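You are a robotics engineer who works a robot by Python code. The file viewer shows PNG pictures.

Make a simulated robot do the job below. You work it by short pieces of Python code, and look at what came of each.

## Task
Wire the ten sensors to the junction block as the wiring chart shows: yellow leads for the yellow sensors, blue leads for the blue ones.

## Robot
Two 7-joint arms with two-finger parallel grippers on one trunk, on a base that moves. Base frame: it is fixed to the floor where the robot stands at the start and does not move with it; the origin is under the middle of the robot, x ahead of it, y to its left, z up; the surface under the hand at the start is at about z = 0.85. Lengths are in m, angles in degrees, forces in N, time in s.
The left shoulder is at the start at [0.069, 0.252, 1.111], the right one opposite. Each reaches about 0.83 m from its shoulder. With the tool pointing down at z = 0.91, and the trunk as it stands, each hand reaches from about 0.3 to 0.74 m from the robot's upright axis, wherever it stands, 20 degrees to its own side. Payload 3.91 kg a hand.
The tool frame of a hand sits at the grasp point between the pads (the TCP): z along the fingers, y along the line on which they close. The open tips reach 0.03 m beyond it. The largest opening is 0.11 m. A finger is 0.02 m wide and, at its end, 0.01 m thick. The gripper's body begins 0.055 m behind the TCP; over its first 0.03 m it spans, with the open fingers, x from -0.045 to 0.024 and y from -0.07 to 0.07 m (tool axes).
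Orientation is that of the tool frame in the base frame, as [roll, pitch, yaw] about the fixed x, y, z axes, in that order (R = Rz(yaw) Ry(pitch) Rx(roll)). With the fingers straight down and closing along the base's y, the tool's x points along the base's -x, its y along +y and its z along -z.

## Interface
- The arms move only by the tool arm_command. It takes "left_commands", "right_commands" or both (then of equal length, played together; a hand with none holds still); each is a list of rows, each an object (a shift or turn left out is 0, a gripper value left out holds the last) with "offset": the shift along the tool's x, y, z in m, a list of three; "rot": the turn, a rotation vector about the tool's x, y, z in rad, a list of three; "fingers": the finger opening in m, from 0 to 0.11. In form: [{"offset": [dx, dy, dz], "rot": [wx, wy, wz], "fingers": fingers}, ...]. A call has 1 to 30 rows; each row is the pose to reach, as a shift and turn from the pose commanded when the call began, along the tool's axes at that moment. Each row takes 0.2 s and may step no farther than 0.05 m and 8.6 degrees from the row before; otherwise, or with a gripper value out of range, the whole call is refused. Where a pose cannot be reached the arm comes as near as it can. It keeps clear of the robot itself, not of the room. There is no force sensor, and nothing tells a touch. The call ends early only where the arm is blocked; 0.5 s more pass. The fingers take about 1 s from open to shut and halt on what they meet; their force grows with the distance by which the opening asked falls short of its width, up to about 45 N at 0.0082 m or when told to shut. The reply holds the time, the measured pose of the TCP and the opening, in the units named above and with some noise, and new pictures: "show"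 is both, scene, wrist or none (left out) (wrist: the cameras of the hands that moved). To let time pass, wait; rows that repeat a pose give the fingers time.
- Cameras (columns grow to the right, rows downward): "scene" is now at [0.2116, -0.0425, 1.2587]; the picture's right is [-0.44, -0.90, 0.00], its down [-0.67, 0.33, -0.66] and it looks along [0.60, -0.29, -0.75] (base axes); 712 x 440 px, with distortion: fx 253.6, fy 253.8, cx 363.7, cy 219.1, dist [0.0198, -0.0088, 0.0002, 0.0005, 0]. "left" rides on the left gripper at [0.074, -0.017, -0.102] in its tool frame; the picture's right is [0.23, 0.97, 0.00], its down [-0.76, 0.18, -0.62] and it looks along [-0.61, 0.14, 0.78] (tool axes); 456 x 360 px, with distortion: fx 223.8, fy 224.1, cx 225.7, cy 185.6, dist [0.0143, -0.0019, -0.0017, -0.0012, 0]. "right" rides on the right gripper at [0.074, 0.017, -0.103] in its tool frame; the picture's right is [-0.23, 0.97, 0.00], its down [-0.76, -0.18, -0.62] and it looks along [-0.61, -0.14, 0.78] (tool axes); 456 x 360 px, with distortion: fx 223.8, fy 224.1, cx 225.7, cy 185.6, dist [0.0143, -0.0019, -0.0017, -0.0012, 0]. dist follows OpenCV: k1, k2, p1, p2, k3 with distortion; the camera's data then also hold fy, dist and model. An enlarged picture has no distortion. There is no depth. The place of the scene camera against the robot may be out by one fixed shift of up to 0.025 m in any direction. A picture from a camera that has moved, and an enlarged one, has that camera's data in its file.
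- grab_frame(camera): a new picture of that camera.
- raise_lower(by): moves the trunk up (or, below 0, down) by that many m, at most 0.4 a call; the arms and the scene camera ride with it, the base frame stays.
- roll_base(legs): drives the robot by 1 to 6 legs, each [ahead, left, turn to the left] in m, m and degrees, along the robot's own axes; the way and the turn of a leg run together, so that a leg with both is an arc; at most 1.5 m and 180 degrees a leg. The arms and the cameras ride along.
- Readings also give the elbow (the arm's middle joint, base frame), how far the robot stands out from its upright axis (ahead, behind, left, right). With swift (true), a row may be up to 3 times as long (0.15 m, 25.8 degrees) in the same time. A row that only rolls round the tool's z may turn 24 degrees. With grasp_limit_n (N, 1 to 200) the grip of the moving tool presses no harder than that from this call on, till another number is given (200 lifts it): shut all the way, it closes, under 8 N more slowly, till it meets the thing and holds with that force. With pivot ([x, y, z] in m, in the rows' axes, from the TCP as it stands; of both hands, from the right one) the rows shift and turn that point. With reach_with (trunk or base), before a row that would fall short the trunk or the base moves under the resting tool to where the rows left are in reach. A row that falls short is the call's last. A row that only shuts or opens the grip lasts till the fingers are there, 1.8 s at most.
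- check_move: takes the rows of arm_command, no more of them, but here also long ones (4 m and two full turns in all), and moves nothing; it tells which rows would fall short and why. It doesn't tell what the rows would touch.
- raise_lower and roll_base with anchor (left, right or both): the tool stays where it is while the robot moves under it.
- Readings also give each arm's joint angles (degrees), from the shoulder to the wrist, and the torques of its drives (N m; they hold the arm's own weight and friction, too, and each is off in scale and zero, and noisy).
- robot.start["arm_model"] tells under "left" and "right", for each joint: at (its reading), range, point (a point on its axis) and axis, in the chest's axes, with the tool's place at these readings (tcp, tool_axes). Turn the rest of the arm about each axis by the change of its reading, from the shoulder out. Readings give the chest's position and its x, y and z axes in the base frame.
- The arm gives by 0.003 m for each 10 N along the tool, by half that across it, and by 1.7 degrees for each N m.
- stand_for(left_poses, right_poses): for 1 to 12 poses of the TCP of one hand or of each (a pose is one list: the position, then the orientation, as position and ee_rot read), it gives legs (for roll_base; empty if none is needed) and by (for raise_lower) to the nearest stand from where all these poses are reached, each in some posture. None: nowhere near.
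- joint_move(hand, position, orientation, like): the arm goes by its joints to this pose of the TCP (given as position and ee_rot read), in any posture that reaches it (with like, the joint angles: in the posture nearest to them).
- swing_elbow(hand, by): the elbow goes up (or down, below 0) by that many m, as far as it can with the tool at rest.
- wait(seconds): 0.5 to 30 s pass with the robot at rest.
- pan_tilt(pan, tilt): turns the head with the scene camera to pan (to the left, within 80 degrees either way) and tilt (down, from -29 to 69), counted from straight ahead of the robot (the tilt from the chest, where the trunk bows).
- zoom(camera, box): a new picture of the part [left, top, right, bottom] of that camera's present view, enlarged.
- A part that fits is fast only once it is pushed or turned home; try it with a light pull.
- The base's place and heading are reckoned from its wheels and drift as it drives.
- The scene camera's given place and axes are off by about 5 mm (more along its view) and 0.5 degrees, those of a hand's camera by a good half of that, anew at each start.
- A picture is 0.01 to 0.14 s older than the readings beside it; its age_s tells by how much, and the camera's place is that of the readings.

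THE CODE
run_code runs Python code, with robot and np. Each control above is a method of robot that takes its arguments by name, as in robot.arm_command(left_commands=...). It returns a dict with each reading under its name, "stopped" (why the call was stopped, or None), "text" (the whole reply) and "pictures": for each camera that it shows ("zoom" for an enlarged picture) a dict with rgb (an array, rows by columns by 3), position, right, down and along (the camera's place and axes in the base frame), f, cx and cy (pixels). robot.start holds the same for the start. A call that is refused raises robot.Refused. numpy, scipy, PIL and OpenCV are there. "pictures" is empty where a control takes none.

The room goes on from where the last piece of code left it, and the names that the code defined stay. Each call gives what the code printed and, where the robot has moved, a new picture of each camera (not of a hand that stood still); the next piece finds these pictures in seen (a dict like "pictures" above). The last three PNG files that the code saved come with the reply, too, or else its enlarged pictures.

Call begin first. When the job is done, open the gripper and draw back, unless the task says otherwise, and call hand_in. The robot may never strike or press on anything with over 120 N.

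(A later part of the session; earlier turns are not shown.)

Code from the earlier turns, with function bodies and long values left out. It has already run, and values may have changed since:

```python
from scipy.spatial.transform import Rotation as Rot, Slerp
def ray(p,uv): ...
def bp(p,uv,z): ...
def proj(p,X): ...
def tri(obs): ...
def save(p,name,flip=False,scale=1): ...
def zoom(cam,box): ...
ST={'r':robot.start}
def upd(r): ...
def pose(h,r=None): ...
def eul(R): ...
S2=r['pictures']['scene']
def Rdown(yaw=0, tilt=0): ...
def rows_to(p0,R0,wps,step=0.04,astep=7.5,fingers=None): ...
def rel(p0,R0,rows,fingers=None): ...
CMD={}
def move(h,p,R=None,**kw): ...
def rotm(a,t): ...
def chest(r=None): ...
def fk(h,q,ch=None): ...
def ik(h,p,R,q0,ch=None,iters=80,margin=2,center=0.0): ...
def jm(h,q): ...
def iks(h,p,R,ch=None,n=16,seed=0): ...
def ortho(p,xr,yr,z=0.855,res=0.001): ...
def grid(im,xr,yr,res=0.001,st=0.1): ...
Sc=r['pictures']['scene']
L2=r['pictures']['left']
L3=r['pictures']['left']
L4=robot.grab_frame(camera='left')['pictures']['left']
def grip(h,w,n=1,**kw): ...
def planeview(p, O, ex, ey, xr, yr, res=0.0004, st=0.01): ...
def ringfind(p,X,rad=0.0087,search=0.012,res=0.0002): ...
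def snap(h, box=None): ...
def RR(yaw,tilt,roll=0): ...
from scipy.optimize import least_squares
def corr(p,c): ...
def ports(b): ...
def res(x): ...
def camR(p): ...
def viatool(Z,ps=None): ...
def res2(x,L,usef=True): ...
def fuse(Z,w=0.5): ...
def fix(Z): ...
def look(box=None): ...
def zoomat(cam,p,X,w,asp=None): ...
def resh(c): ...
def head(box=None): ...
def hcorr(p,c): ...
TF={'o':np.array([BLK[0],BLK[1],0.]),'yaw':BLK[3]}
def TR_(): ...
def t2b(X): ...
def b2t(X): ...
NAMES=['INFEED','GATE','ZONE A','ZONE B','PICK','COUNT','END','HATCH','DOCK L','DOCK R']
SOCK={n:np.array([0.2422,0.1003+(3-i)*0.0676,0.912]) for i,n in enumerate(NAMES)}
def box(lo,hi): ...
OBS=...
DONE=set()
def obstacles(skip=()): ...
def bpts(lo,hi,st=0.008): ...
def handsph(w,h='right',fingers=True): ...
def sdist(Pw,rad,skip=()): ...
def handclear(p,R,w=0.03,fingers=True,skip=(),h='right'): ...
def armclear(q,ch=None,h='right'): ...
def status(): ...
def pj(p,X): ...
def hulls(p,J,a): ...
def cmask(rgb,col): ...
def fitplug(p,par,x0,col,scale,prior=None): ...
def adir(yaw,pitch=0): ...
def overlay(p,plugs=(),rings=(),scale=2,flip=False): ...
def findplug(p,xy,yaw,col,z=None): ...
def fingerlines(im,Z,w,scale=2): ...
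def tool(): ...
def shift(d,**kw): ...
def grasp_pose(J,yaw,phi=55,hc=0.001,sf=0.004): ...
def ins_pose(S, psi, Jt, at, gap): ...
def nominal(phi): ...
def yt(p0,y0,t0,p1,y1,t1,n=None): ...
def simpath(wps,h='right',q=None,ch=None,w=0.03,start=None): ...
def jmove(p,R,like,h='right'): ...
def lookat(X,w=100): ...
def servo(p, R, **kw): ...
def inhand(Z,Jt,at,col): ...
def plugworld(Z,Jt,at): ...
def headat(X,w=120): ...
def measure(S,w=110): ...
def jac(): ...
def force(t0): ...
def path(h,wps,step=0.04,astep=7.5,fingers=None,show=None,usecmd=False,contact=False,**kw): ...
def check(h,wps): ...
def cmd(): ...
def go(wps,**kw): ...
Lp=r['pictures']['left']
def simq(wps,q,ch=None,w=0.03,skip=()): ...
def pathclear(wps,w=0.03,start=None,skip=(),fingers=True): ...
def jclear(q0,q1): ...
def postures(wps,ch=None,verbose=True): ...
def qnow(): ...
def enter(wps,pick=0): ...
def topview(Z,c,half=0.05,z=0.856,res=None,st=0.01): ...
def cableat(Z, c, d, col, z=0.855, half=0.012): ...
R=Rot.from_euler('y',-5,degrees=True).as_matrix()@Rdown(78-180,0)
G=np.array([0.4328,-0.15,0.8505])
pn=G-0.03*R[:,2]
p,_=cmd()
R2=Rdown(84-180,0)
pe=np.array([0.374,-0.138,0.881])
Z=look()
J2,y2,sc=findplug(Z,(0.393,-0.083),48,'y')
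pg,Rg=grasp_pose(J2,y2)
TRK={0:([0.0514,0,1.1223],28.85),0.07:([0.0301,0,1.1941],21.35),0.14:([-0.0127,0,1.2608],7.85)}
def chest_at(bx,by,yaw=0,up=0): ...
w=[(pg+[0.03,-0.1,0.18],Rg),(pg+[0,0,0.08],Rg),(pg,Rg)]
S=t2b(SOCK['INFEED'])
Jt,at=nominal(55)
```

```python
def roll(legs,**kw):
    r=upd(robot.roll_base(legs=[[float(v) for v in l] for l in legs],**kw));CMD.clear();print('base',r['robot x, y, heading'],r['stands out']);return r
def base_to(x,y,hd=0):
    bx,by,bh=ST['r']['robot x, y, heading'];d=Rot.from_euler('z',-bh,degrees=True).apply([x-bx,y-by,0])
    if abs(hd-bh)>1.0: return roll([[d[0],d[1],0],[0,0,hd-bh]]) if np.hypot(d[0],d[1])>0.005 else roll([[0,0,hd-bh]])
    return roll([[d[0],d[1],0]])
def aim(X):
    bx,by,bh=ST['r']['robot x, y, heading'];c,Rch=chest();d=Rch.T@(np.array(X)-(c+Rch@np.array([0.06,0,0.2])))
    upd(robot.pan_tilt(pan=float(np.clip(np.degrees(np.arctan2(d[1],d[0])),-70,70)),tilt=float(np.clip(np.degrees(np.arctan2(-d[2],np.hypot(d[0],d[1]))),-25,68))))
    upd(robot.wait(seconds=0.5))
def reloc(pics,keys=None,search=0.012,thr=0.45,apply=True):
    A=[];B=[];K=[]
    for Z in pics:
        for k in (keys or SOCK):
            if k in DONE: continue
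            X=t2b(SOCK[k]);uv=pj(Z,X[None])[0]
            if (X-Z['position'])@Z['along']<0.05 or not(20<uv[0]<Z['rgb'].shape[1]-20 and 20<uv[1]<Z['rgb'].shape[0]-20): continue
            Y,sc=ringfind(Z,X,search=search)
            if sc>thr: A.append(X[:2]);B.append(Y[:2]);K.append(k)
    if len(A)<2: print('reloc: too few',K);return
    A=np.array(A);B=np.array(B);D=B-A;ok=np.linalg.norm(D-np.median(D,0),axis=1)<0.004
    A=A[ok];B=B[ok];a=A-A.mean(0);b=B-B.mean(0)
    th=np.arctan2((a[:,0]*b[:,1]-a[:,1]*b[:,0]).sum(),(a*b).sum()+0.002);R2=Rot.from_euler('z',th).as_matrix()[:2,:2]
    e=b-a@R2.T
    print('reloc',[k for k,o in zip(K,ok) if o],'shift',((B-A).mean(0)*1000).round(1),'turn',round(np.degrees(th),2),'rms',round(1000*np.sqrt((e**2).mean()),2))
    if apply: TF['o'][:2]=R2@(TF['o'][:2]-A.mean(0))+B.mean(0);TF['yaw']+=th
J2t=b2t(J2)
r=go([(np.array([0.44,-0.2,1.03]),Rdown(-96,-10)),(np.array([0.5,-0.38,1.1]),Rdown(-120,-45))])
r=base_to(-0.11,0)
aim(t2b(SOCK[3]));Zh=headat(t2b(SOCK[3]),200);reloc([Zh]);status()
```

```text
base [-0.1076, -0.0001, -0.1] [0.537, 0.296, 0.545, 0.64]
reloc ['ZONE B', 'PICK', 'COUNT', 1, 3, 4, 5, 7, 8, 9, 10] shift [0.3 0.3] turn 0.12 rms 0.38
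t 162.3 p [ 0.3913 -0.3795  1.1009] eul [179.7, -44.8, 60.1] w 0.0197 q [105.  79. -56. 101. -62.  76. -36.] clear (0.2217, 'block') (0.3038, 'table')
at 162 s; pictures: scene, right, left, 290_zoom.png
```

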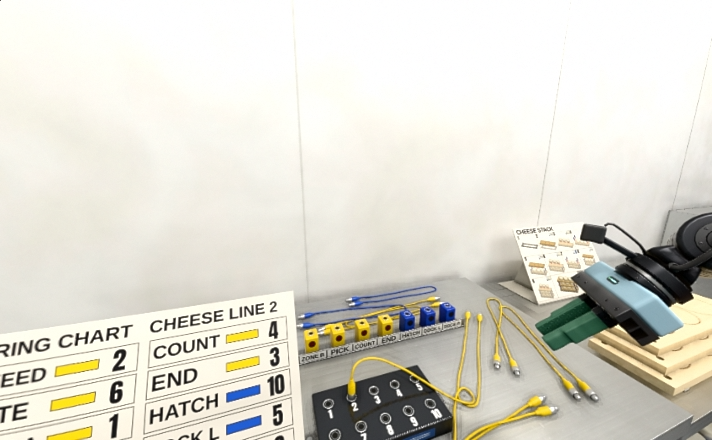

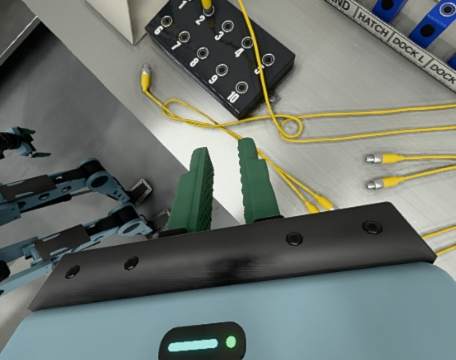

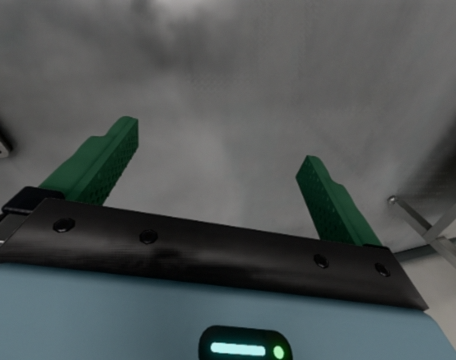

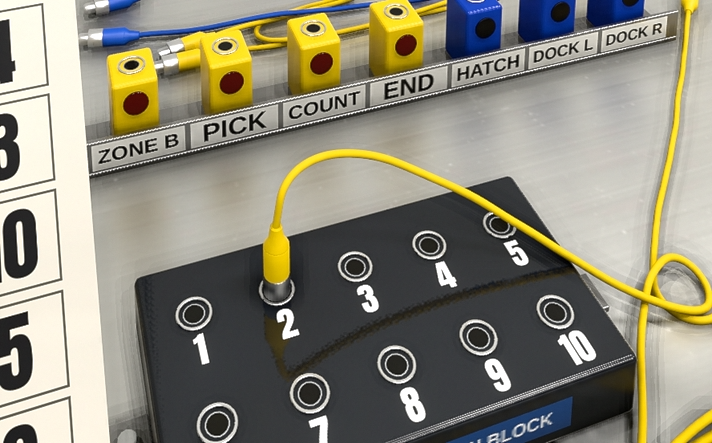

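```python
print(np.degrees(np.arcsin(-Sc['along'][2])),np.degrees(np.arcsin(-S2['along'][2])))
def aim(X):
    bx,by,bh=ST['r']['robot x, y, heading'];c,Rch=chest();d=np.array(X)-(c+Rch@np.array([0.07,0,0.2]))
    upd(robot.pan_tilt(pan=float(np.clip(np.degrees(np.arctan2(d[1],d[0]))-bh,-50,50)),tilt=float(np.clip(np.degrees(np.arctan2(-d[2],np.hypot(d[0],d[1]))),0,55))))
    upd(robot.wait(seconds=0.5))
HOLD={}
def rest(): upd(robot.wait(seconds=0.5))
def hover(J,yaw,col,phi=55,w=0.028,via=(),h=0.035):
    pg,Rg=grasp_pose(J,yaw,phi);wp=list(via)+[(pg+[0,0,0.09],Rg),(pg+[0,0,h],Rg)]
    s=simq(wp+[(pg,Rg)],qnow());c=pathclear(wp,w);c2=handclear(pg,Rg,w,skip=('table',));print(s,c,c2)
    if c[0]<0.004 or s['arm'][0]<0.02: raise RuntimeError('too near')
    go(wp,fingers=w);rest()
    Z=lookat(J,130);J1,y1,sc=findplug(Z,J,yaw,col,z=J[2]);print('plug',J1,round(y1,1),sc)
    HOLD.update(J=J1,yaw=y1,col=col,phi=phi,w=w,Zh=Z)
    return overlay(Z,[(J1,adir(y1))],scale=1)
def take(hc=0.001,lift=0.04,off=0.0,sf=0.004):
    J,yaw,col,phi=HOLD['J'],HOLD['yaw'],HOLD['col'],HOLD['phi']
    pg,Rg=grasp_pose(J,yaw,phi,hc,sf);pg=pg+Rg[:,1]*off
    c=handclear(pg,Rg,HOLD['w'],skip=('table',))
    if c[0]<0.0005: raise RuntimeError(str(c))
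    pf,Rf=tool()
    if np.hypot(*(pg-pf)[:2])>0.004 or Rot.from_matrix(Rg.T@Rf).magnitude()>0.06: servo(np.r_[pg[:2],pf[2]],Rg)
    servo(pg,Rg,step=0.012)
    if off: go([(cmd()[0]-Rg[:,1]*off,Rg)])
    Z0=lookat(J,100);J1,y1,sc=findplug(Z0,J,yaw,col,z=J[2]);p,R=Z0['tool']
    Jt,at=R.T@(J1-p),R.T@adir(y1);print('pre-grip',(Jt*1000).round(1),at.round(3),sc,'dz',round((p-pg)[2]*1000,1))
    r=grip('right',0.0,grasp_limit_n=200);print('width',r['right_grip_width'])
    if not 0.011<r['right_grip_width']<0.0155: raise RuntimeError('odd width')
    at=at*[1,0,1];HOLD['Jt']=Jt*[1,0,1];HOLD['at']=at/np.linalg.norm(at)
    shift([0,0,lift],step=0.015);rest()
    return np.hstack([overlay(Z0,[(J1,adir(y1))],scale=1),held()])
def held(scale=1):
    p,R=tool();Z=lookat(p+R@HOLD['Jt'],100);return overlay(Z,[plugworld(Z,HOLD['Jt'],HOLD['at'])],scale=scale)
aim([0.45,-0.15,0.87])
im=hover(t2b(J2t),y2,'y')
im2=take();save(np.hstack([im,im2]),'a.png');status()
```

```text
35.05062549439796 54.994801521225256
{'q': array([  79.,   52.,  -72.,  126., -143.,   42.,   33.]), 'err': 0.0, 'M': array([ 67.,  68.,  75.,  13.,  21.,  47., 138.]), 'arm': (0.0976, 'table')} (0.036, 'table') (0.0365, 'block')
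plug [ 0.3942 -0.0839  0.8575] 48.5 0.56
pre-grip [-0.4 -0.5 31.6] [0.575 0.012 0.818] 0.57 dz -0.4
width 0.0132
t 170.4 p [ 0.3772 -0.1026  0.9169] eul [179.9, -54.9, 48.6] w 0.0133 q [  84.   53.  -71.  129. -137.   46.   32.] clear (0.0415, 'table') (0.1353, 'table')
at 170 s; pictures: scene, right, a.png
```

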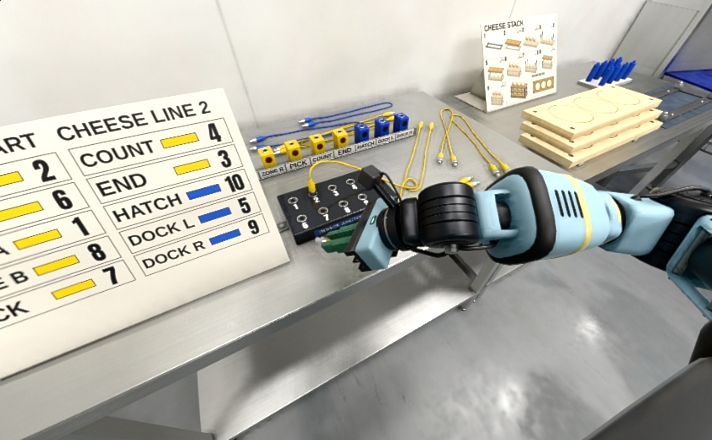

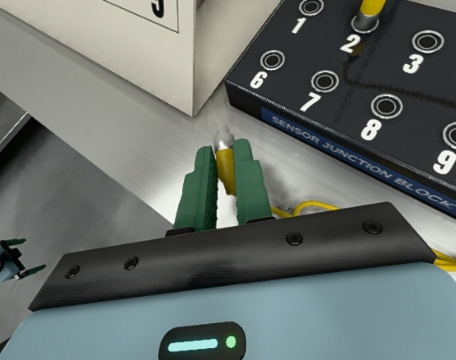

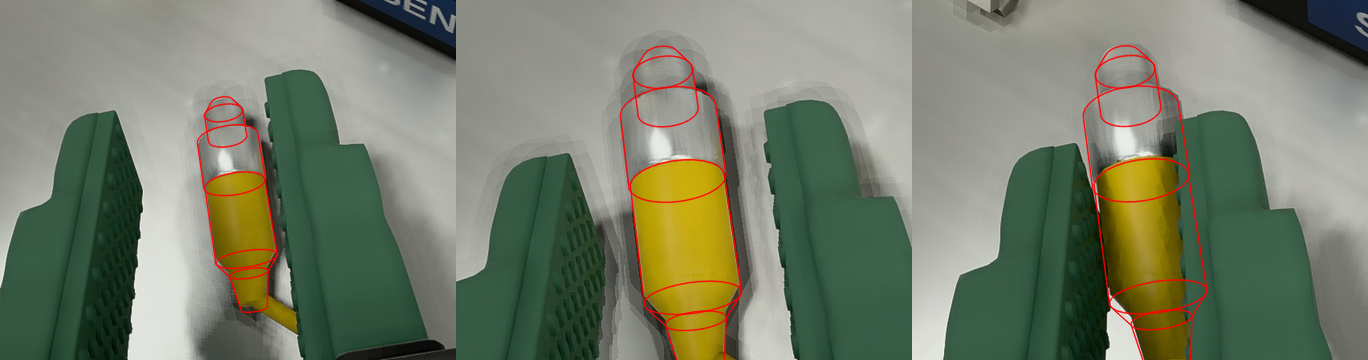

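```python
p,R=cmd()
wp=[(p+[0,0,0.09],R)]+yt(p+[0,0,0.09],228.5,-55,[0.42,-0.25,1.08],100,30)
print(simq(wp,qnow()),pathclear(wp,0.014))
r=go(wp);status()
r=base_to(0.17,0.07);status()
aim([0.7,-0.1,0.95]);Zh=headat(t2b(SOCK['COUNT']),300);reloc([Zh]);save(Zh,'a.png')
```

```text
{'q': array([132.,  53., -89.,  88., -55.,  88., 119.]), 'err': 0.0, 'M': array([37., 62., 57., 12., 32., 14., 53.]), 'arm': (0.1575, 'table')} (0.0537, 'block')
t 175.7 p [ 0.4199 -0.2516  1.0796] eul [180.0, 30.2, -80.0] w 0.0133 q [122.  52. -76.  88. -61.  93. 122.] clear (0.1653, 'block') (0.2735, 'table')
base [0.1747, 0.0682, -0.0] [0.601, 0.296, 0.545, 0.569]
t 178.0 p [ 0.698  -0.1799  1.0788] eul [-180.0, 30.1, -80.0] w 0.0133 q [122.  52. -76.  88. -61.  93. 122.] clear (0.1358, 'COUNT') (0.2085, 'block')
reloc ['PICK', 'COUNT', 'END', 'HATCH', 'DOCK L', 'DOCK R', 3, 4, 5, 10] shift [-0.3 -2. ] turn -0.21 rms 0.38
at 180 s; pictures: scene, right, left, a.png
```

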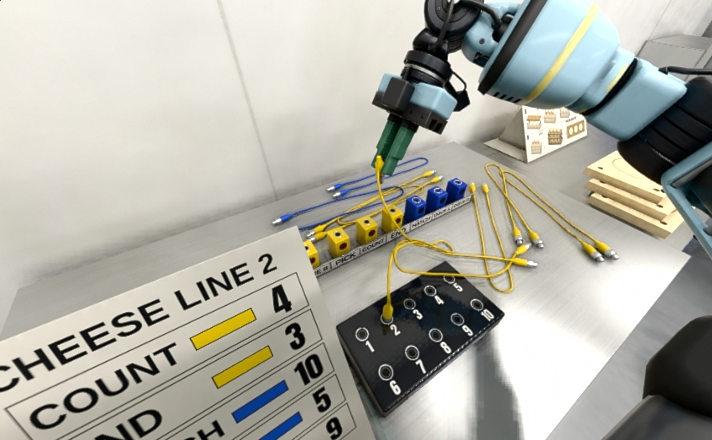

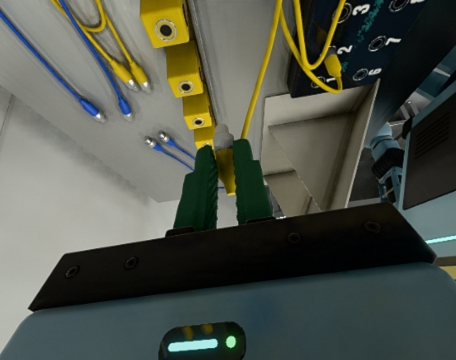

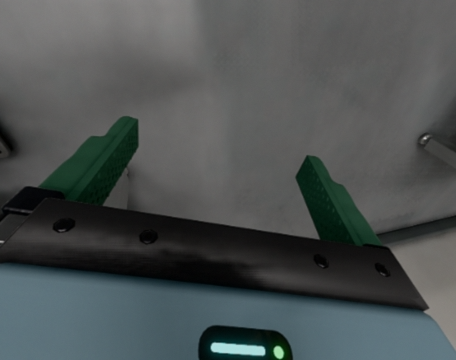

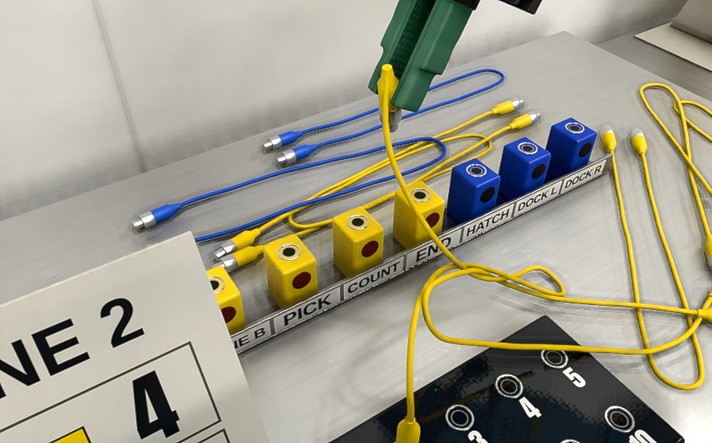

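```python
Zh=head([370,200,550,312]);save(Zh,'a.png',scale=1.5)
Zh2=head([330,120,450,230]);save(Zh2,'b.png')
Z=look([220,0,400,140]);save(Z,'c.png',scale=1.5)
```

```text
at 180 s; pictures: a.png, b.png, c.png
```

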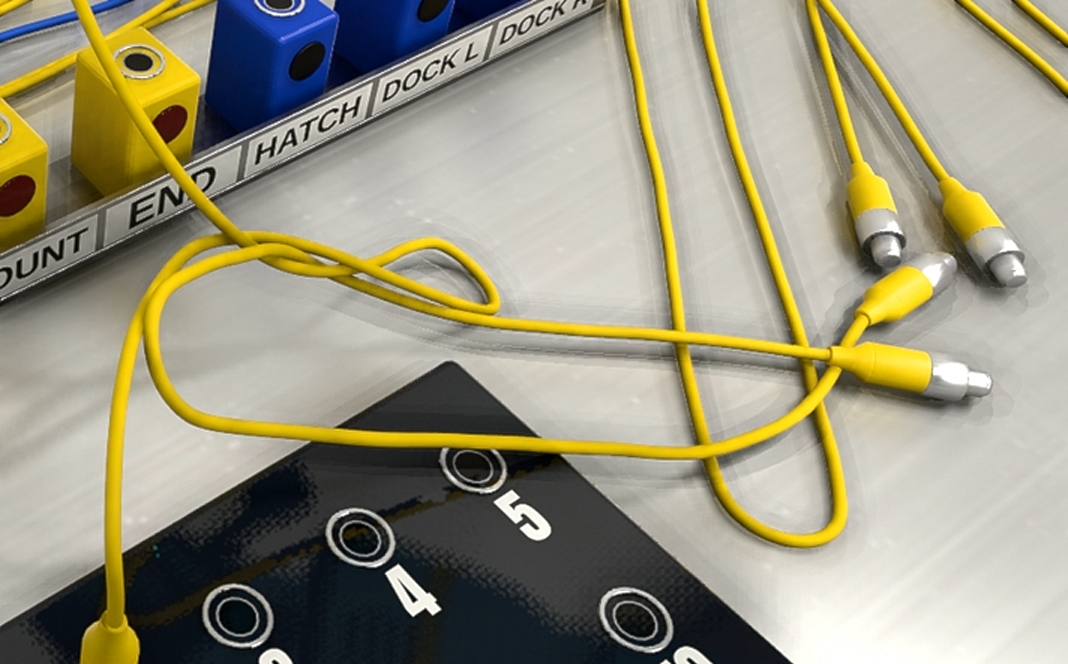

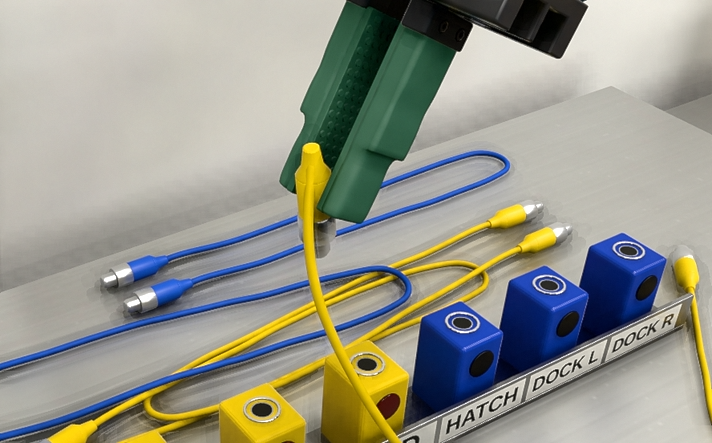

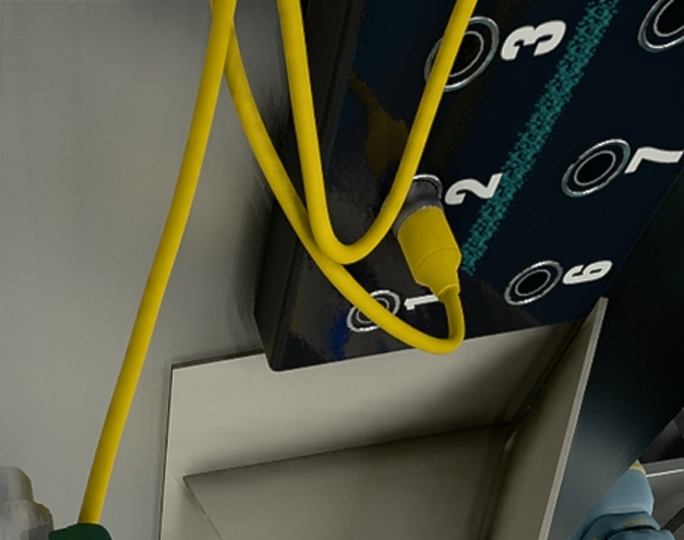

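```python
def above(k,psi,via=(),gap=0.012,up=0.06):
    S=t2b(SOCK[k]);pi,Ri=ins_pose(S,psi,HOLD['Jt'],HOLD['at'],gap)
    wp=list(via)+[(pi+[0,0,up],Ri),(pi,Ri)]
    s=simq(wp+[(pi-[0,0,gap+0.02],Ri)],qnow());c=pathclear(wp,0.014);c2=handclear(pi-[0,0,gap+0.0106],Ri,0.024,skip=(k,'block'));print(s,c,c2)
    if c[0]<0.004 or s['arm'][0]<0.015 or c2[0]<0.001: raise RuntimeError('too near')
    t=check('right',wp+[(pi-[0,0,gap+0.022],Ri)])
    if not t.startswith('every'): raise RuntimeError(t)
    go(wp[:-1],step=0.03);go(wp[-1:],step=0.02);rest();HOLD.update(k=k,S=S);status()
    return sight()
def sight(scale=1.5,search=0.008):
    S=HOLD['S'];Z=lookat(S+[0,0,0.02],110);Y,sc=ringfind(Z,S,search=search)
    J,a=plugworld(Z,HOLD['Jt'],HOLD['at']);T=J+0.022*a
    print('ring',((Y-S)*1000).round(1),round(sc,2),'tip-ring mm',((T-Y)*1000).round(1),'tilt',np.degrees(a[:2]).round(1))
    HOLD.update(Y=Y,T=T,sc=sc,Z=Z)
    return overlay(Z,[(J,a)],[Y],flip=True,scale=scale)
p,R=cmd()
R=Rdown(100,35)
r=go([(np.array([0.715,0.0,1.06]),R)],step=0.025);status()
save(look(),'a.png',flip=True,scale=1.5)
im=above('INFEED',100);save(im,'b.png')
```

```text
t 181.6 p [ 0.7132 -0.0008  1.0596] eul [-179.9, 34.8, -80.0] w 0.0133 q [120.  31. -77.  85. -65.  80. 135.] clear (0.0854, 'chart') (0.1575, 'chart')
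{'q': array([114.,  11., -88.,  75., -72.,  62., 138.]), 'err': 0.0, 'M': array([49., 33., 59., 60., 92., 38., 31.]), 'arm': (0.0414, 'chart')} (0.0294, 'INFEED') (0.0354, 'GATE')
t 185.3 p [0.7082 0.1554 0.9717] eul [-180.0, 34.9, -80.1] w 0.0133 q [115.  11. -84.  76. -73.  66. 141.] clear (0.0294, 'INFEED') (0.0402, 'chart')
ring [-1.4  4.   0. ] 0.77 tip-ring mm [ 0.8 -4.4 11.8] tilt [ 0.1 -0.2]
at 185 s; pictures: scene, right, a.png, b.png
```

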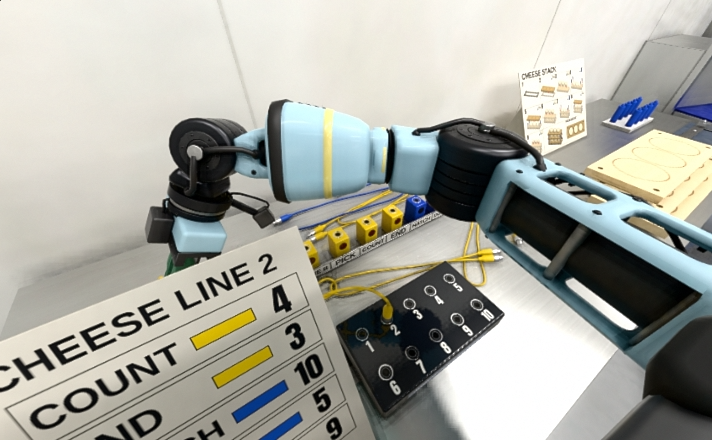

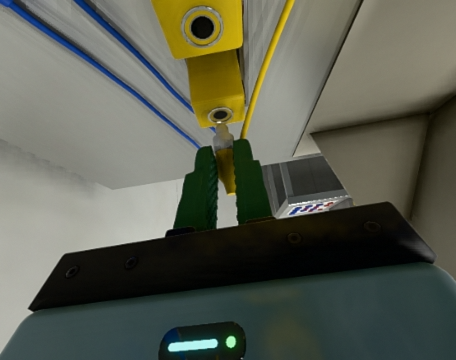

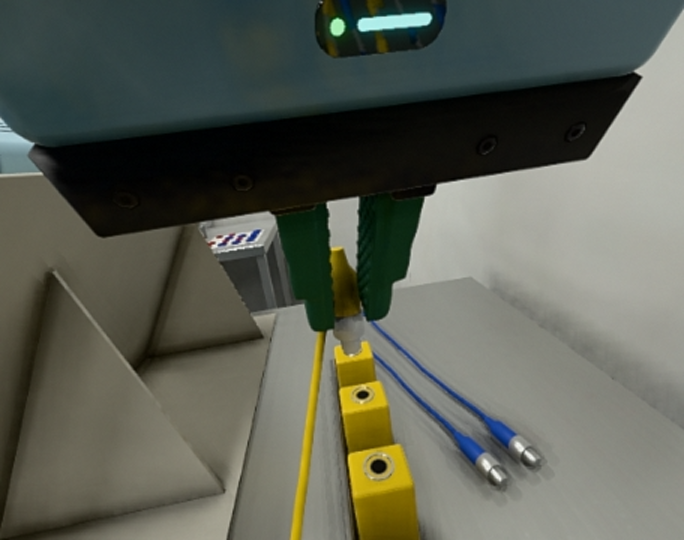

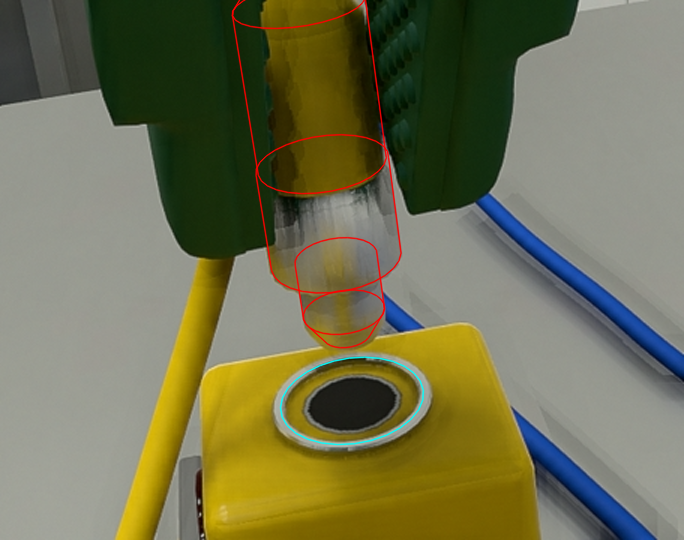

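```python
p0,R0=cmd();V=[]
for d in ([0,0,0],[0,0,0.05],[0.01,-0.06,0.05],[0.01,-0.06,0.0],[0,-0.13,0.0],[0,-0.13,0.06]):
    go([(p0+d,R0)],step=0.03);rest();V.append(look([130,0,340,166]))
go([(p0,R0)],step=0.03);rest()
for k in NAMES[:4]:
    ob=[]
    for Z in V:
        X=t2b(SOCK[k]);uv=pj(Z,X[None])[0]
        if not(15<uv[0]<440 and 15<uv[1]<340): continue
        Y,sc=ringfind(Z,X,search=0.008)
        if sc>0.6: ob.append((Z,pj(Z,Y[None])[0]))
    if len(ob)>1:
        X,e=tri(ob);print(k,len(ob),b2t(X),SOCK[k],(np.array(e)*1000).round(1))
```

```text
INFEED 3 [0.2412 0.3083 0.9111] [0.2422 0.3031 0.912 ] [0.6 0.1 0.5]
GATE 4 [0.241  0.2373 0.913 ] [0.2422 0.2355 0.912 ] [0.5 0.6 0.3 0.5]
ZONE A 2 [0.2409 0.1666 0.9153] [0.2422 0.1679 0.912 ] [0.1 0.1]
at 195 s; pictures: scene, 353_zoom.png, 357_zoom.png, 361_zoom.png
```

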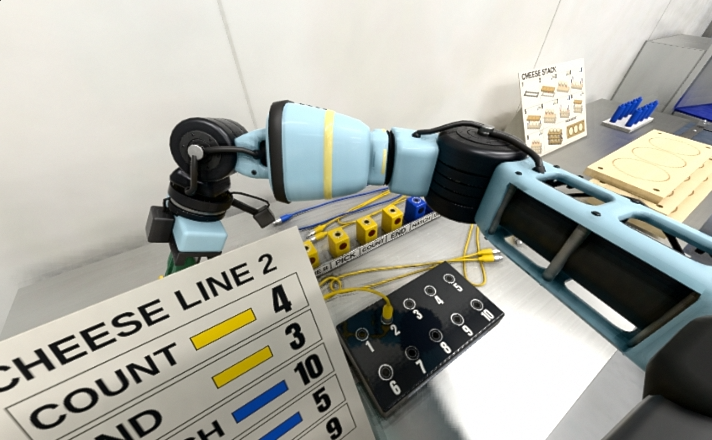

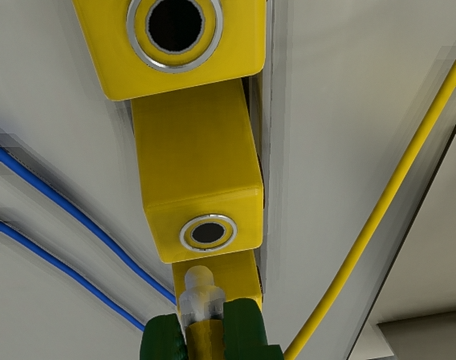

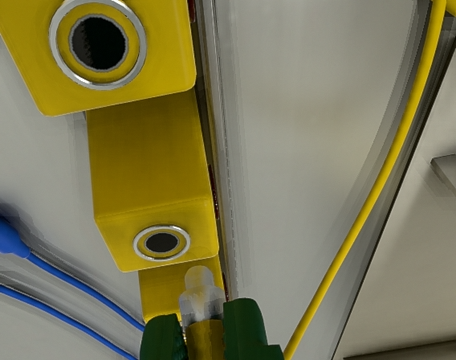

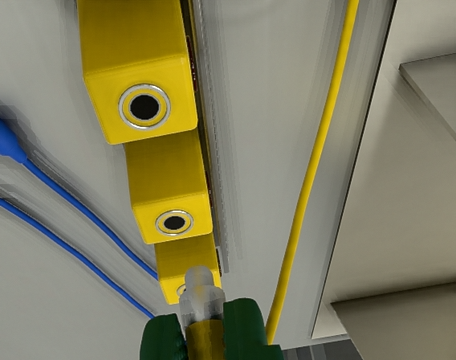

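```python
OB=[]
for Z in V+[HOLD['Z']]:
    for i,k in enumerate(NAMES[:5]):
        X=t2b(SOCK[k]);uv=pj(Z,X[None])[0]
        if not(15<uv[0]<440 and 15<uv[1]<340): continue
        Y,sc=ringfind(Z,X,search=0.008)
        if sc>0.6: OB.append((Z,i,pj(Z,Y[None])[0]))
def rs(x,sp=None):
    out=[]
    for Z,i,uv in OB:
        X=t2b([x[0],x[1]-i*(sp or x[3]),x[2]]);out+=list((pj(Z,X[None])[0]-uv)/Z['f']*np.linalg.norm(X-Z['position'])*1000)
    return np.array(out)
for sp in (None,0.068):
    s=least_squares(rs,[0.242,0.305,0.912,0.068],x_scale=0.001,args=(sp,));print(len(OB),s.x,np.sqrt((s.fun**2).mean()))
Z=lookat(HOLD['S']+[0,0,0.01],80)
for z in np.arange(0.908,0.9161,0.001):
    Y0=bp(Z,pj(Z,HOLD['Y'][None])[0],z);print(round(z,4),round(ringfind(Z,Y0,search=0.003)[1],3),end=' | ')
```

```text
11 [0.2411 0.3055 0.9132 0.0681] 0.45773606793090116
11 [0.2411 0.3052 0.9133 0.068 ] 0.4592242062262432
0.908 0.546 | 0.909 0.613 | 0.91 0.677 | 0.911 0.732 | 0.912 0.778 | 0.913 0.813 | 0.914 0.835 | 0.915 0.845 | 0.916 0.84 |
at 195 s; pictures: 367_zoom.png
```

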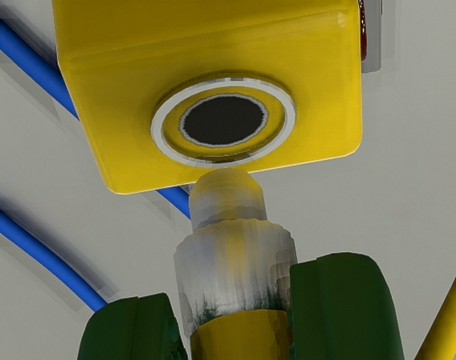

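```python
for i,n in enumerate(NAMES):
    SOCK[n]=np.array([0.2414,0.3056-i*0.068,0.913]);OBS[n]=box(SOCK[n]*[1,1,0]+[-0.021,-0.018,0.85],SOCK[n]+[0.021,0.018,0])
def tipnow():
    p,R=tool();return p+R@(HOLD['Jt']+0.022*HOLD['at'])
def insert(dxy=(0,0),push=0.009):
    Y,T=HOLD['Y'],HOLD['T']
    if HOLD['sc']<0.55: raise RuntimeError('ring not sure')
    shift([Y[0]-T[0]+dxy[0],Y[1]-T[1]+dxy[1],Y[2]-T[2]+0.002],step=0.005,contact=True);rest()
    t0=np.array(ST['r']['right_joint torques']);z0=cmd()[0][2];log=[]
    def rep(n):
        rest();d=(tipnow()-Y)*1000;f=force(t0);log.append((n,d.round(1).tolist(),f.round(1).tolist()));return d,f
    shift([0,0,-0.0106],step=0.003,contact=True);d,f=rep('in')
    if d[2]>-3.0 or np.hypot(*f[:2])>9:
        shift([0,0,0.0106+0.008],step=0.006,contact=True);print(log);raise RuntimeError('did not enter')
    shift([0,0,-0.002-push],step=0.003,contact=True);d,f=rep('push')
    if d[2]>-9.2: shift([0,0,-0.004],step=0.003,contact=True);d,f=rep('push2')
    zs=tool()[0][2];dpush=d[2]
    shift([0,0,zs+0.0035-cmd()[0][2]],step=0.004,contact=True);d,f=rep('pull')
    Z=lookat(Y+[0,0,0.012],90);im=overlay(Z,[plugworld(Z,HOLD['Jt'],HOLD['at'])],[],flip=True,scale=1)
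    shift([0,0,-0.0045],step=0.004,contact=True)
    for l in log: print(l)
    HOLD['ok']=bool(d[2]<-9.0 and f[2]<-2.0);print('seated and fast:',HOLD['ok'])
    return im
def release(back=0.05,w=0.026):
    if not HOLD['ok']: raise RuntimeError('not seated')
    grip('right',w);p,R=cmd();go([(p-back*R[:,2],R)],step=0.015);DONE.add(HOLD['k']);rest()
    return lookat(HOLD['Y']+[0,0,0.02],130)['rgb'][::-1,::-1]
HOLD['S']=t2b(SOCK['INFEED']);im0=sight(1);im1=insert();im2=release();save(np.hstack([im0,im1,im2]),'a.png');status()
```

```text
ring [ 0.3 -1.   0. ] 0.82 tip-ring mm [ 1.3 -2.9 10.5] tilt [ 0.1 -0.3]
('in', [-0.4, 0.1, -4.6], [0.4, -0.2, 7.2])
('push', [0.7, 1.5, -9.9], [-0.3, -1.5, 16.7])
('pull', [-0.2, 0.1, -9.3], [1.0, -2.9, -7.8])
seated and fast: True
t 203.8 p [0.7127 0.1304 0.9909] eul [-179.8, 35.2, -79.9] w 0.0264 q [115.  14. -82.  78. -72.  69. 140.] clear (0.0219, 'plugINFEED') (0.0579, 'chart')
at 204 s; pictures: scene, right, a.png
```

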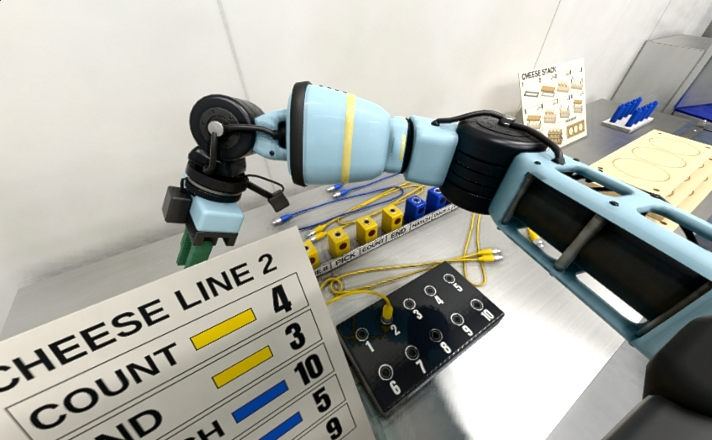

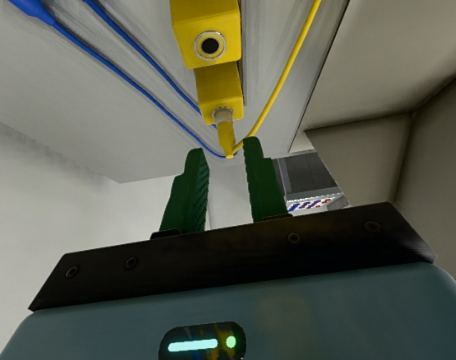

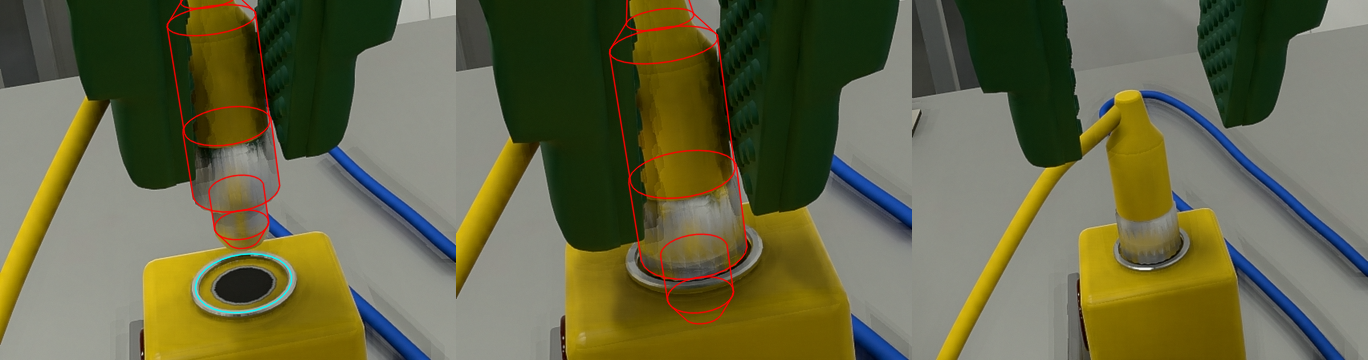

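```python
p,R=cmd()
r=go([(p+[0.01,-0.03,0.05],R),(np.array([0.76,-0.04,1.06]),Rdown(110,5))],fingers=0.09);rest();status()
Za=look()
r=go([(np.array([0.76,-0.25,1.06]),Rdown(120,0))]);rest();status()
Zb=look()
save(topview(Za,(0.83,0.06),0.17,st=0.05),'a.png')
save(topview(Zb,(0.83,-0.14),0.17,st=0.05),'b.png')
```

```text
t 206.1 p [ 0.7603 -0.0408  1.0604] eul [-179.9, 4.9, -70.2] w 0.0899 q [131.  20. -89.  70. -76.  97. 121.] clear (0.1172, 'PICK') (0.1449, 'chart')
t 208.3 p [ 0.7596 -0.2494  1.0608] eul [179.9, 0.0, -60.1] w 0.0899 q [133.  43. -92.  76. -82. 101.  93.] clear (0.1179, 'HATCH') (0.212, 'wall')
at 208 s; pictures: scene, right, a.png, b.png
```

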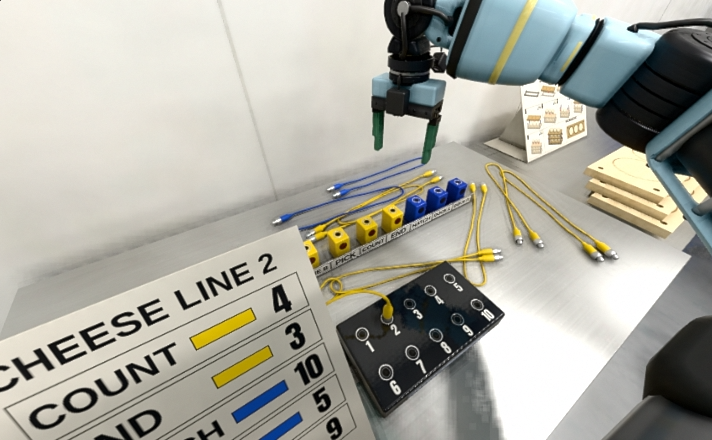

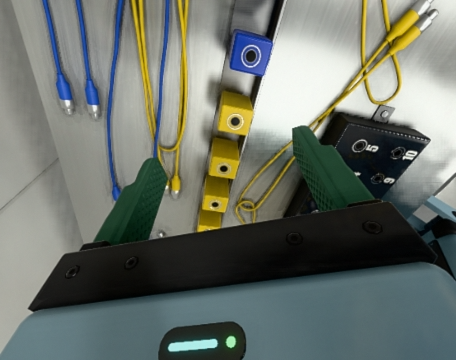

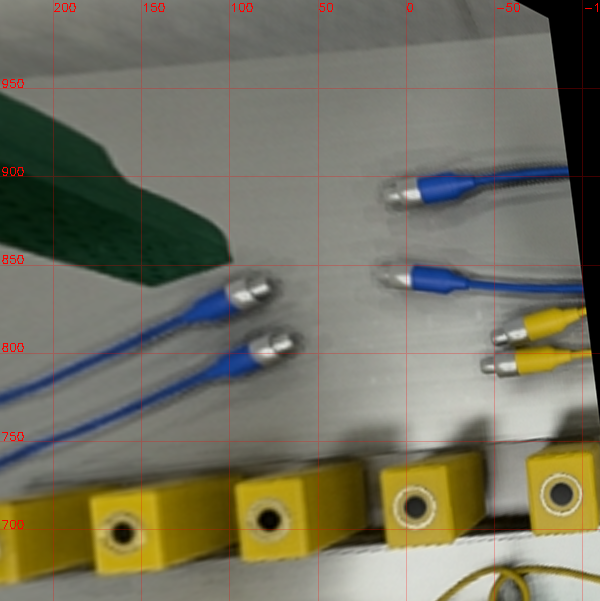

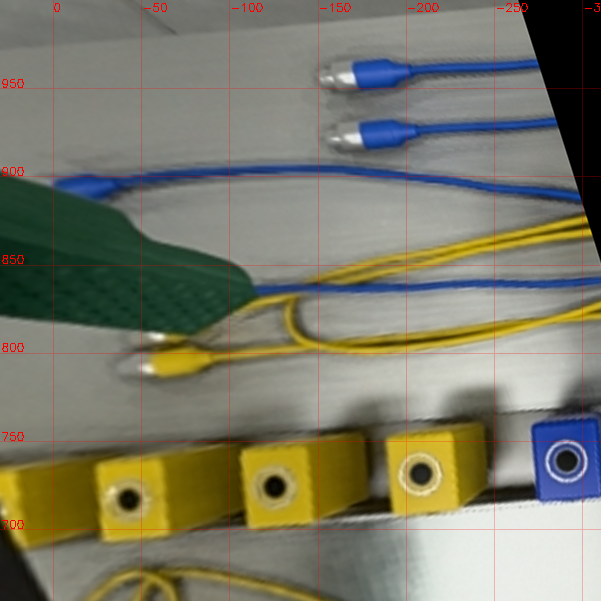

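```python
r=go([(np.array([0.66,-0.15,1.05]),Rdown(100,-10))]);rest()
Za=look([90,0,370,220]);save(topview(Za,(0.64,-0.08),0.12,st=0.05,z=0.86),'a.png')
r=go([(np.array([0.72,-0.25,1.1]),Rdown(100,0))])
r=base_to(0.05,-0.1)
aim([0.55,-0.3,0.87]);Zh=headat(t2b(SOCK[5]),300);reloc([Zh]);status()
r=go([(np.array([0.55,-0.42,1.07]),Rdown(20,0))]);rest()
Zb=look();save(topview(Zb,(0.6,-0.45),0.22,st=0.05,res=0.0005),'b.png')
```

```text
base [0.0402, -0.096, -0.2] [0.61, 0.296, 0.545, 0.546]
reloc ['PICK', 'COUNT', 'END', 'HATCH', 'DOCK L', 1, 3, 4, 5, 7, 8, 9, 10] shift [-1.7  2.4] turn 0.18 rms 0.24
t 215.3 p [ 0.5928 -0.4158  1.1003] eul [-179.9, 0.0, -80.0] w 0.0899 q [138.  48. -90.  84. -78. 105. 118.] clear (0.1796, 'DOCK R') (0.2602, 'cheese')
Traceback (most recent call last):
  File "code55", line 7, in <module>
    r=go([(np.array([0.55,-0.42,1.07]),Rdown(20,0))]);rest()
  File "code38", line 13, in go
    if not t.startswith('every row'): raise RuntimeError(t)
                                      ^^^^^^^^^^^^^^^^^^^^^
RuntimeError: right hand would fall short: row 1 (row 1: joint 1, 7 at its end (1 is at the shoulder); short by 0.013 m and 19.0 degrees; another posture of the arm reaches the last pose; with reach_with the robot looks for a place from which the rows are in reach)
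at 215 s; pictures: scene, right, left, a.png
```

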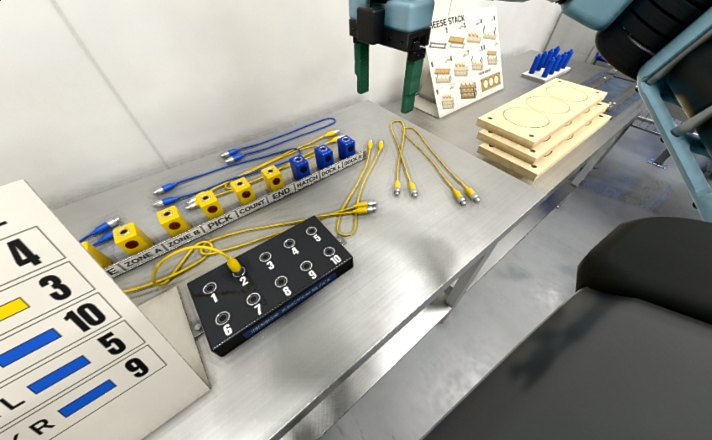

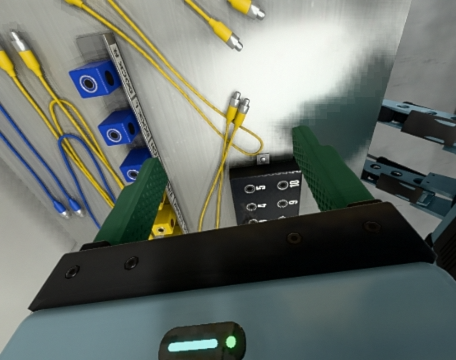

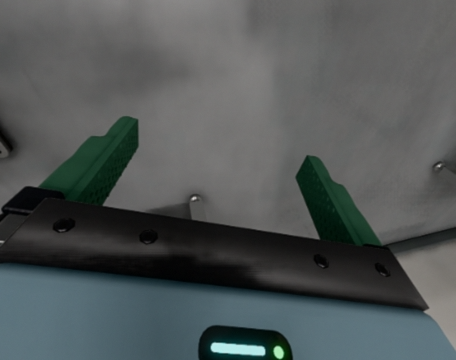

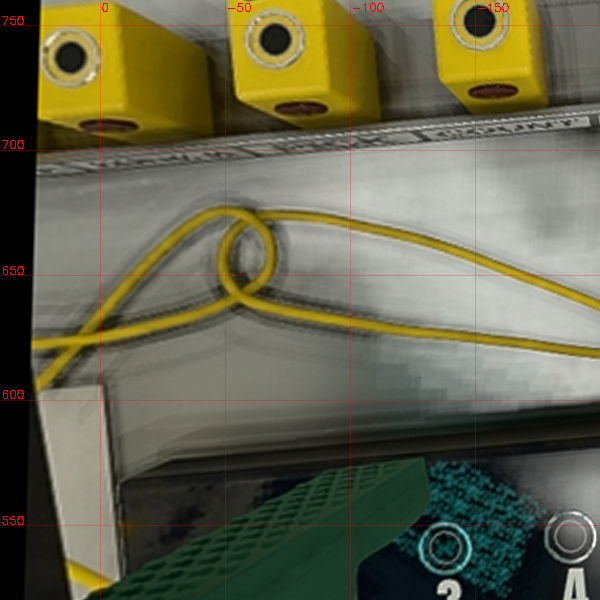

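```python
r=go([(np.array([0.57,-0.37,0.98]),Rdown(90,-5))]);rest();status()
Zb=look([120,0,360,190]);save(topview(Zb,(0.57,-0.35),0.08,st=0.02),'b.png')
Zh=headat([0.57,-0.34,0.86],130);save(Zh,'a.png')
```

```text
t 217.1 p [ 0.5689 -0.3692  0.981 ] eul [179.8, -4.9, -90.1] w 0.0899 q [128.  47. -95.  99. -86.  95. 141.] clear (0.1001, 'table') (0.2246, 'cheese')
at 217 s; pictures: scene, right, b.png, a.png
```

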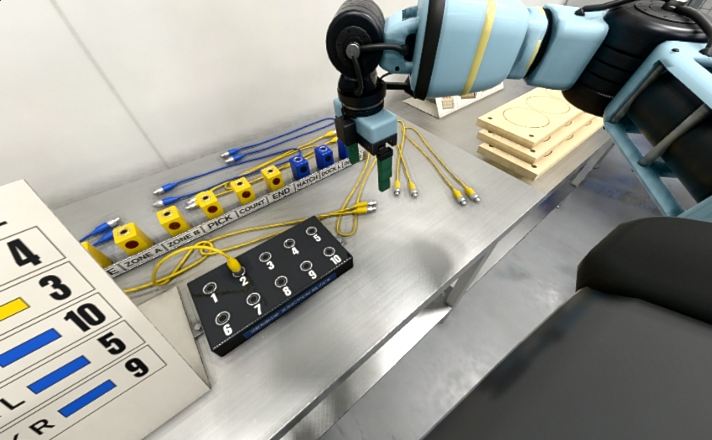

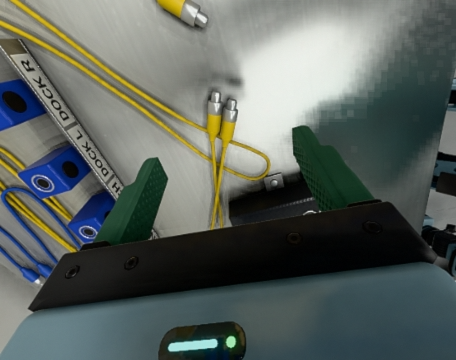

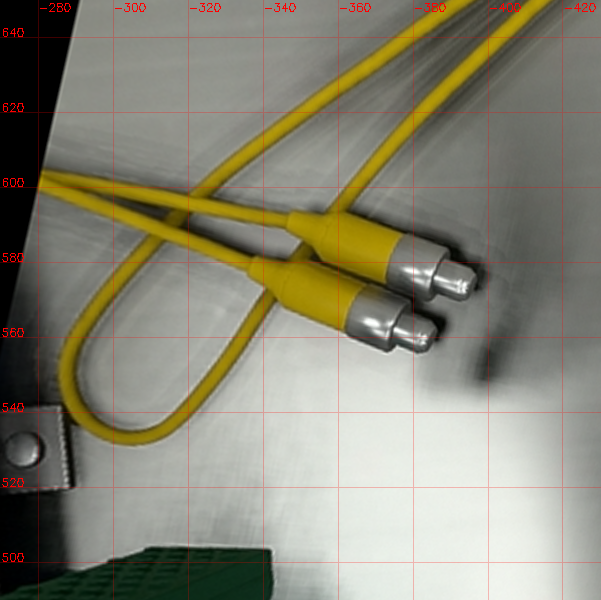

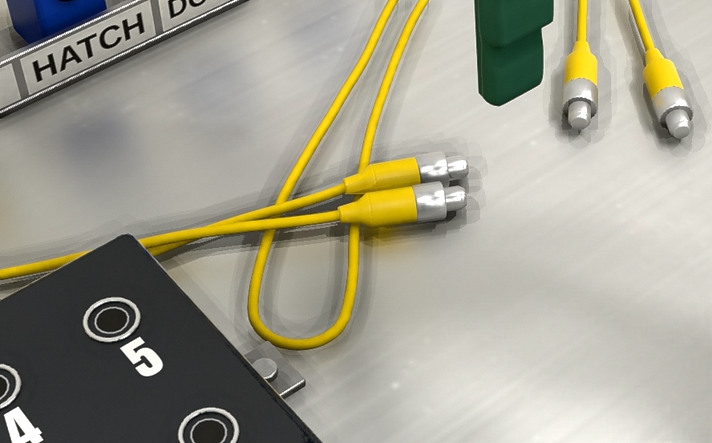

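```python
fa=findplug(Zb,(0.568,-0.365),-112,'y');fb=findplug(Zb,(0.581,-0.375),-108,'y');print(fa,fb)
fa2=findplug(Zh,(0.568,-0.365),-112,'y');fb2=findplug(Zh,(0.581,-0.375),-108,'y');print(fa2,fb2)
def vpose(G,yaw,hc=0.001):
    R=Rdown(yaw,0);return np.array([G[0],G[1],0.85+hc+0.03]),R
Jb,yb=fb[0],fb[1]
G=Jb+0.0245*adir(yb);pv,Rv=vpose(G,yb+180)
print('near tip in tool',Rv.T@(fa[0]+0.022*adir(fa[1])-pv),Rv.T@(fa[0]+0.012*adir(fa[1])-pv))
r=go([(pv+[0,0,0.03],Rv)],fingers=0.015);rest();status()
Z=lookat(Jb,130);save(fingerlines(overlay(Z,[(fa[0],adir(fa[1])),(Jb,adir(yb))],scale=1.5),Z,0.015,1.5),'a.png')
```

```text
(array([ 0.5675, -0.3663,  0.8575]), -112.39890962278766, np.float64(0.44)) (array([ 0.5806, -0.3765,  0.8575]), -110.08771830257385, np.float64(0.45))
(array([ 0.5691, -0.3659,  0.8575]), -110.3638803869152, np.float64(0.57)) (array([ 0.5806, -0.3755,  0.8575]), -111.30146964519238, np.float64(0.55))
near tip in tool [-0.0076  0.0166  0.0235] [-0.0176  0.0162  0.0235]
t 218.6 p [ 0.5715 -0.3998  0.9118] eul [179.9, 0.0, -109.9] w 0.015 q [120.  53. -97.  98. -89.  85. 155.] clear (0.0318, 'table') (0.1927, 'cheese')
at 219 s; pictures: scene, right, a.png
```

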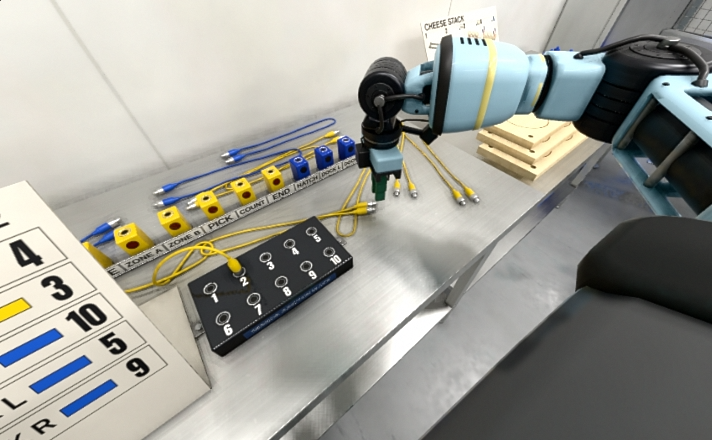

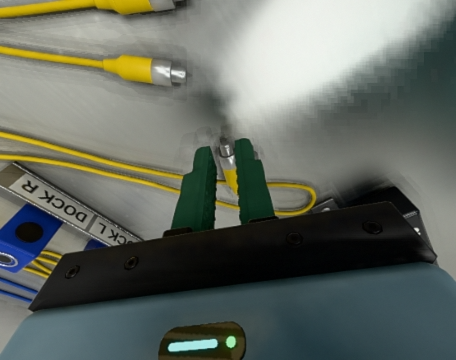

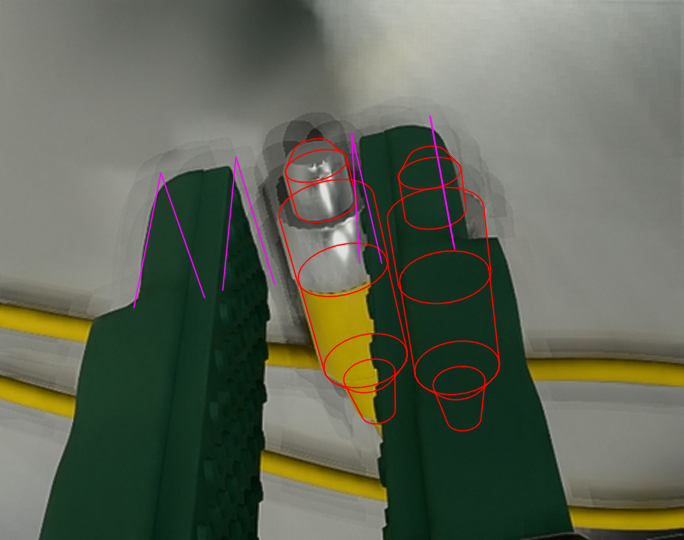

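```python
r=servo(pv+Rv[:,0]*0.0005,Rv,step=0.01);status()
r=grip('right',0.0,grasp_limit_n=15);print(r['right_grip_width'])
p,R=cmd();r=go([(p+[0,0,0.003],R),(p+[0,0,0.003]-0.028*R[:,1],R),(p-0.028*R[:,1],R)],step=0.012)
r=grip('right',0.018)
r=shift([0,0,0.04],step=0.02);r=go([(np.array([0.575,-0.37,0.97]),Rdown(80,-5))],fingers=0.09);rest()
Zb=look([120,0,360,190]);save(topview(Zb,(0.58,-0.36),0.07,st=0.02),'b.png')
```

```text
t 219.8 p [ 0.5716 -0.3993  0.8812] eul [179.9, 0.0, -109.8] w 0.015 q [117.  52. -98.  97. -92.  82. 155.] clear (0.0012, 'table') (0.171, 'table')
0.0083
at 225 s; pictures: scene, right, b.png
```

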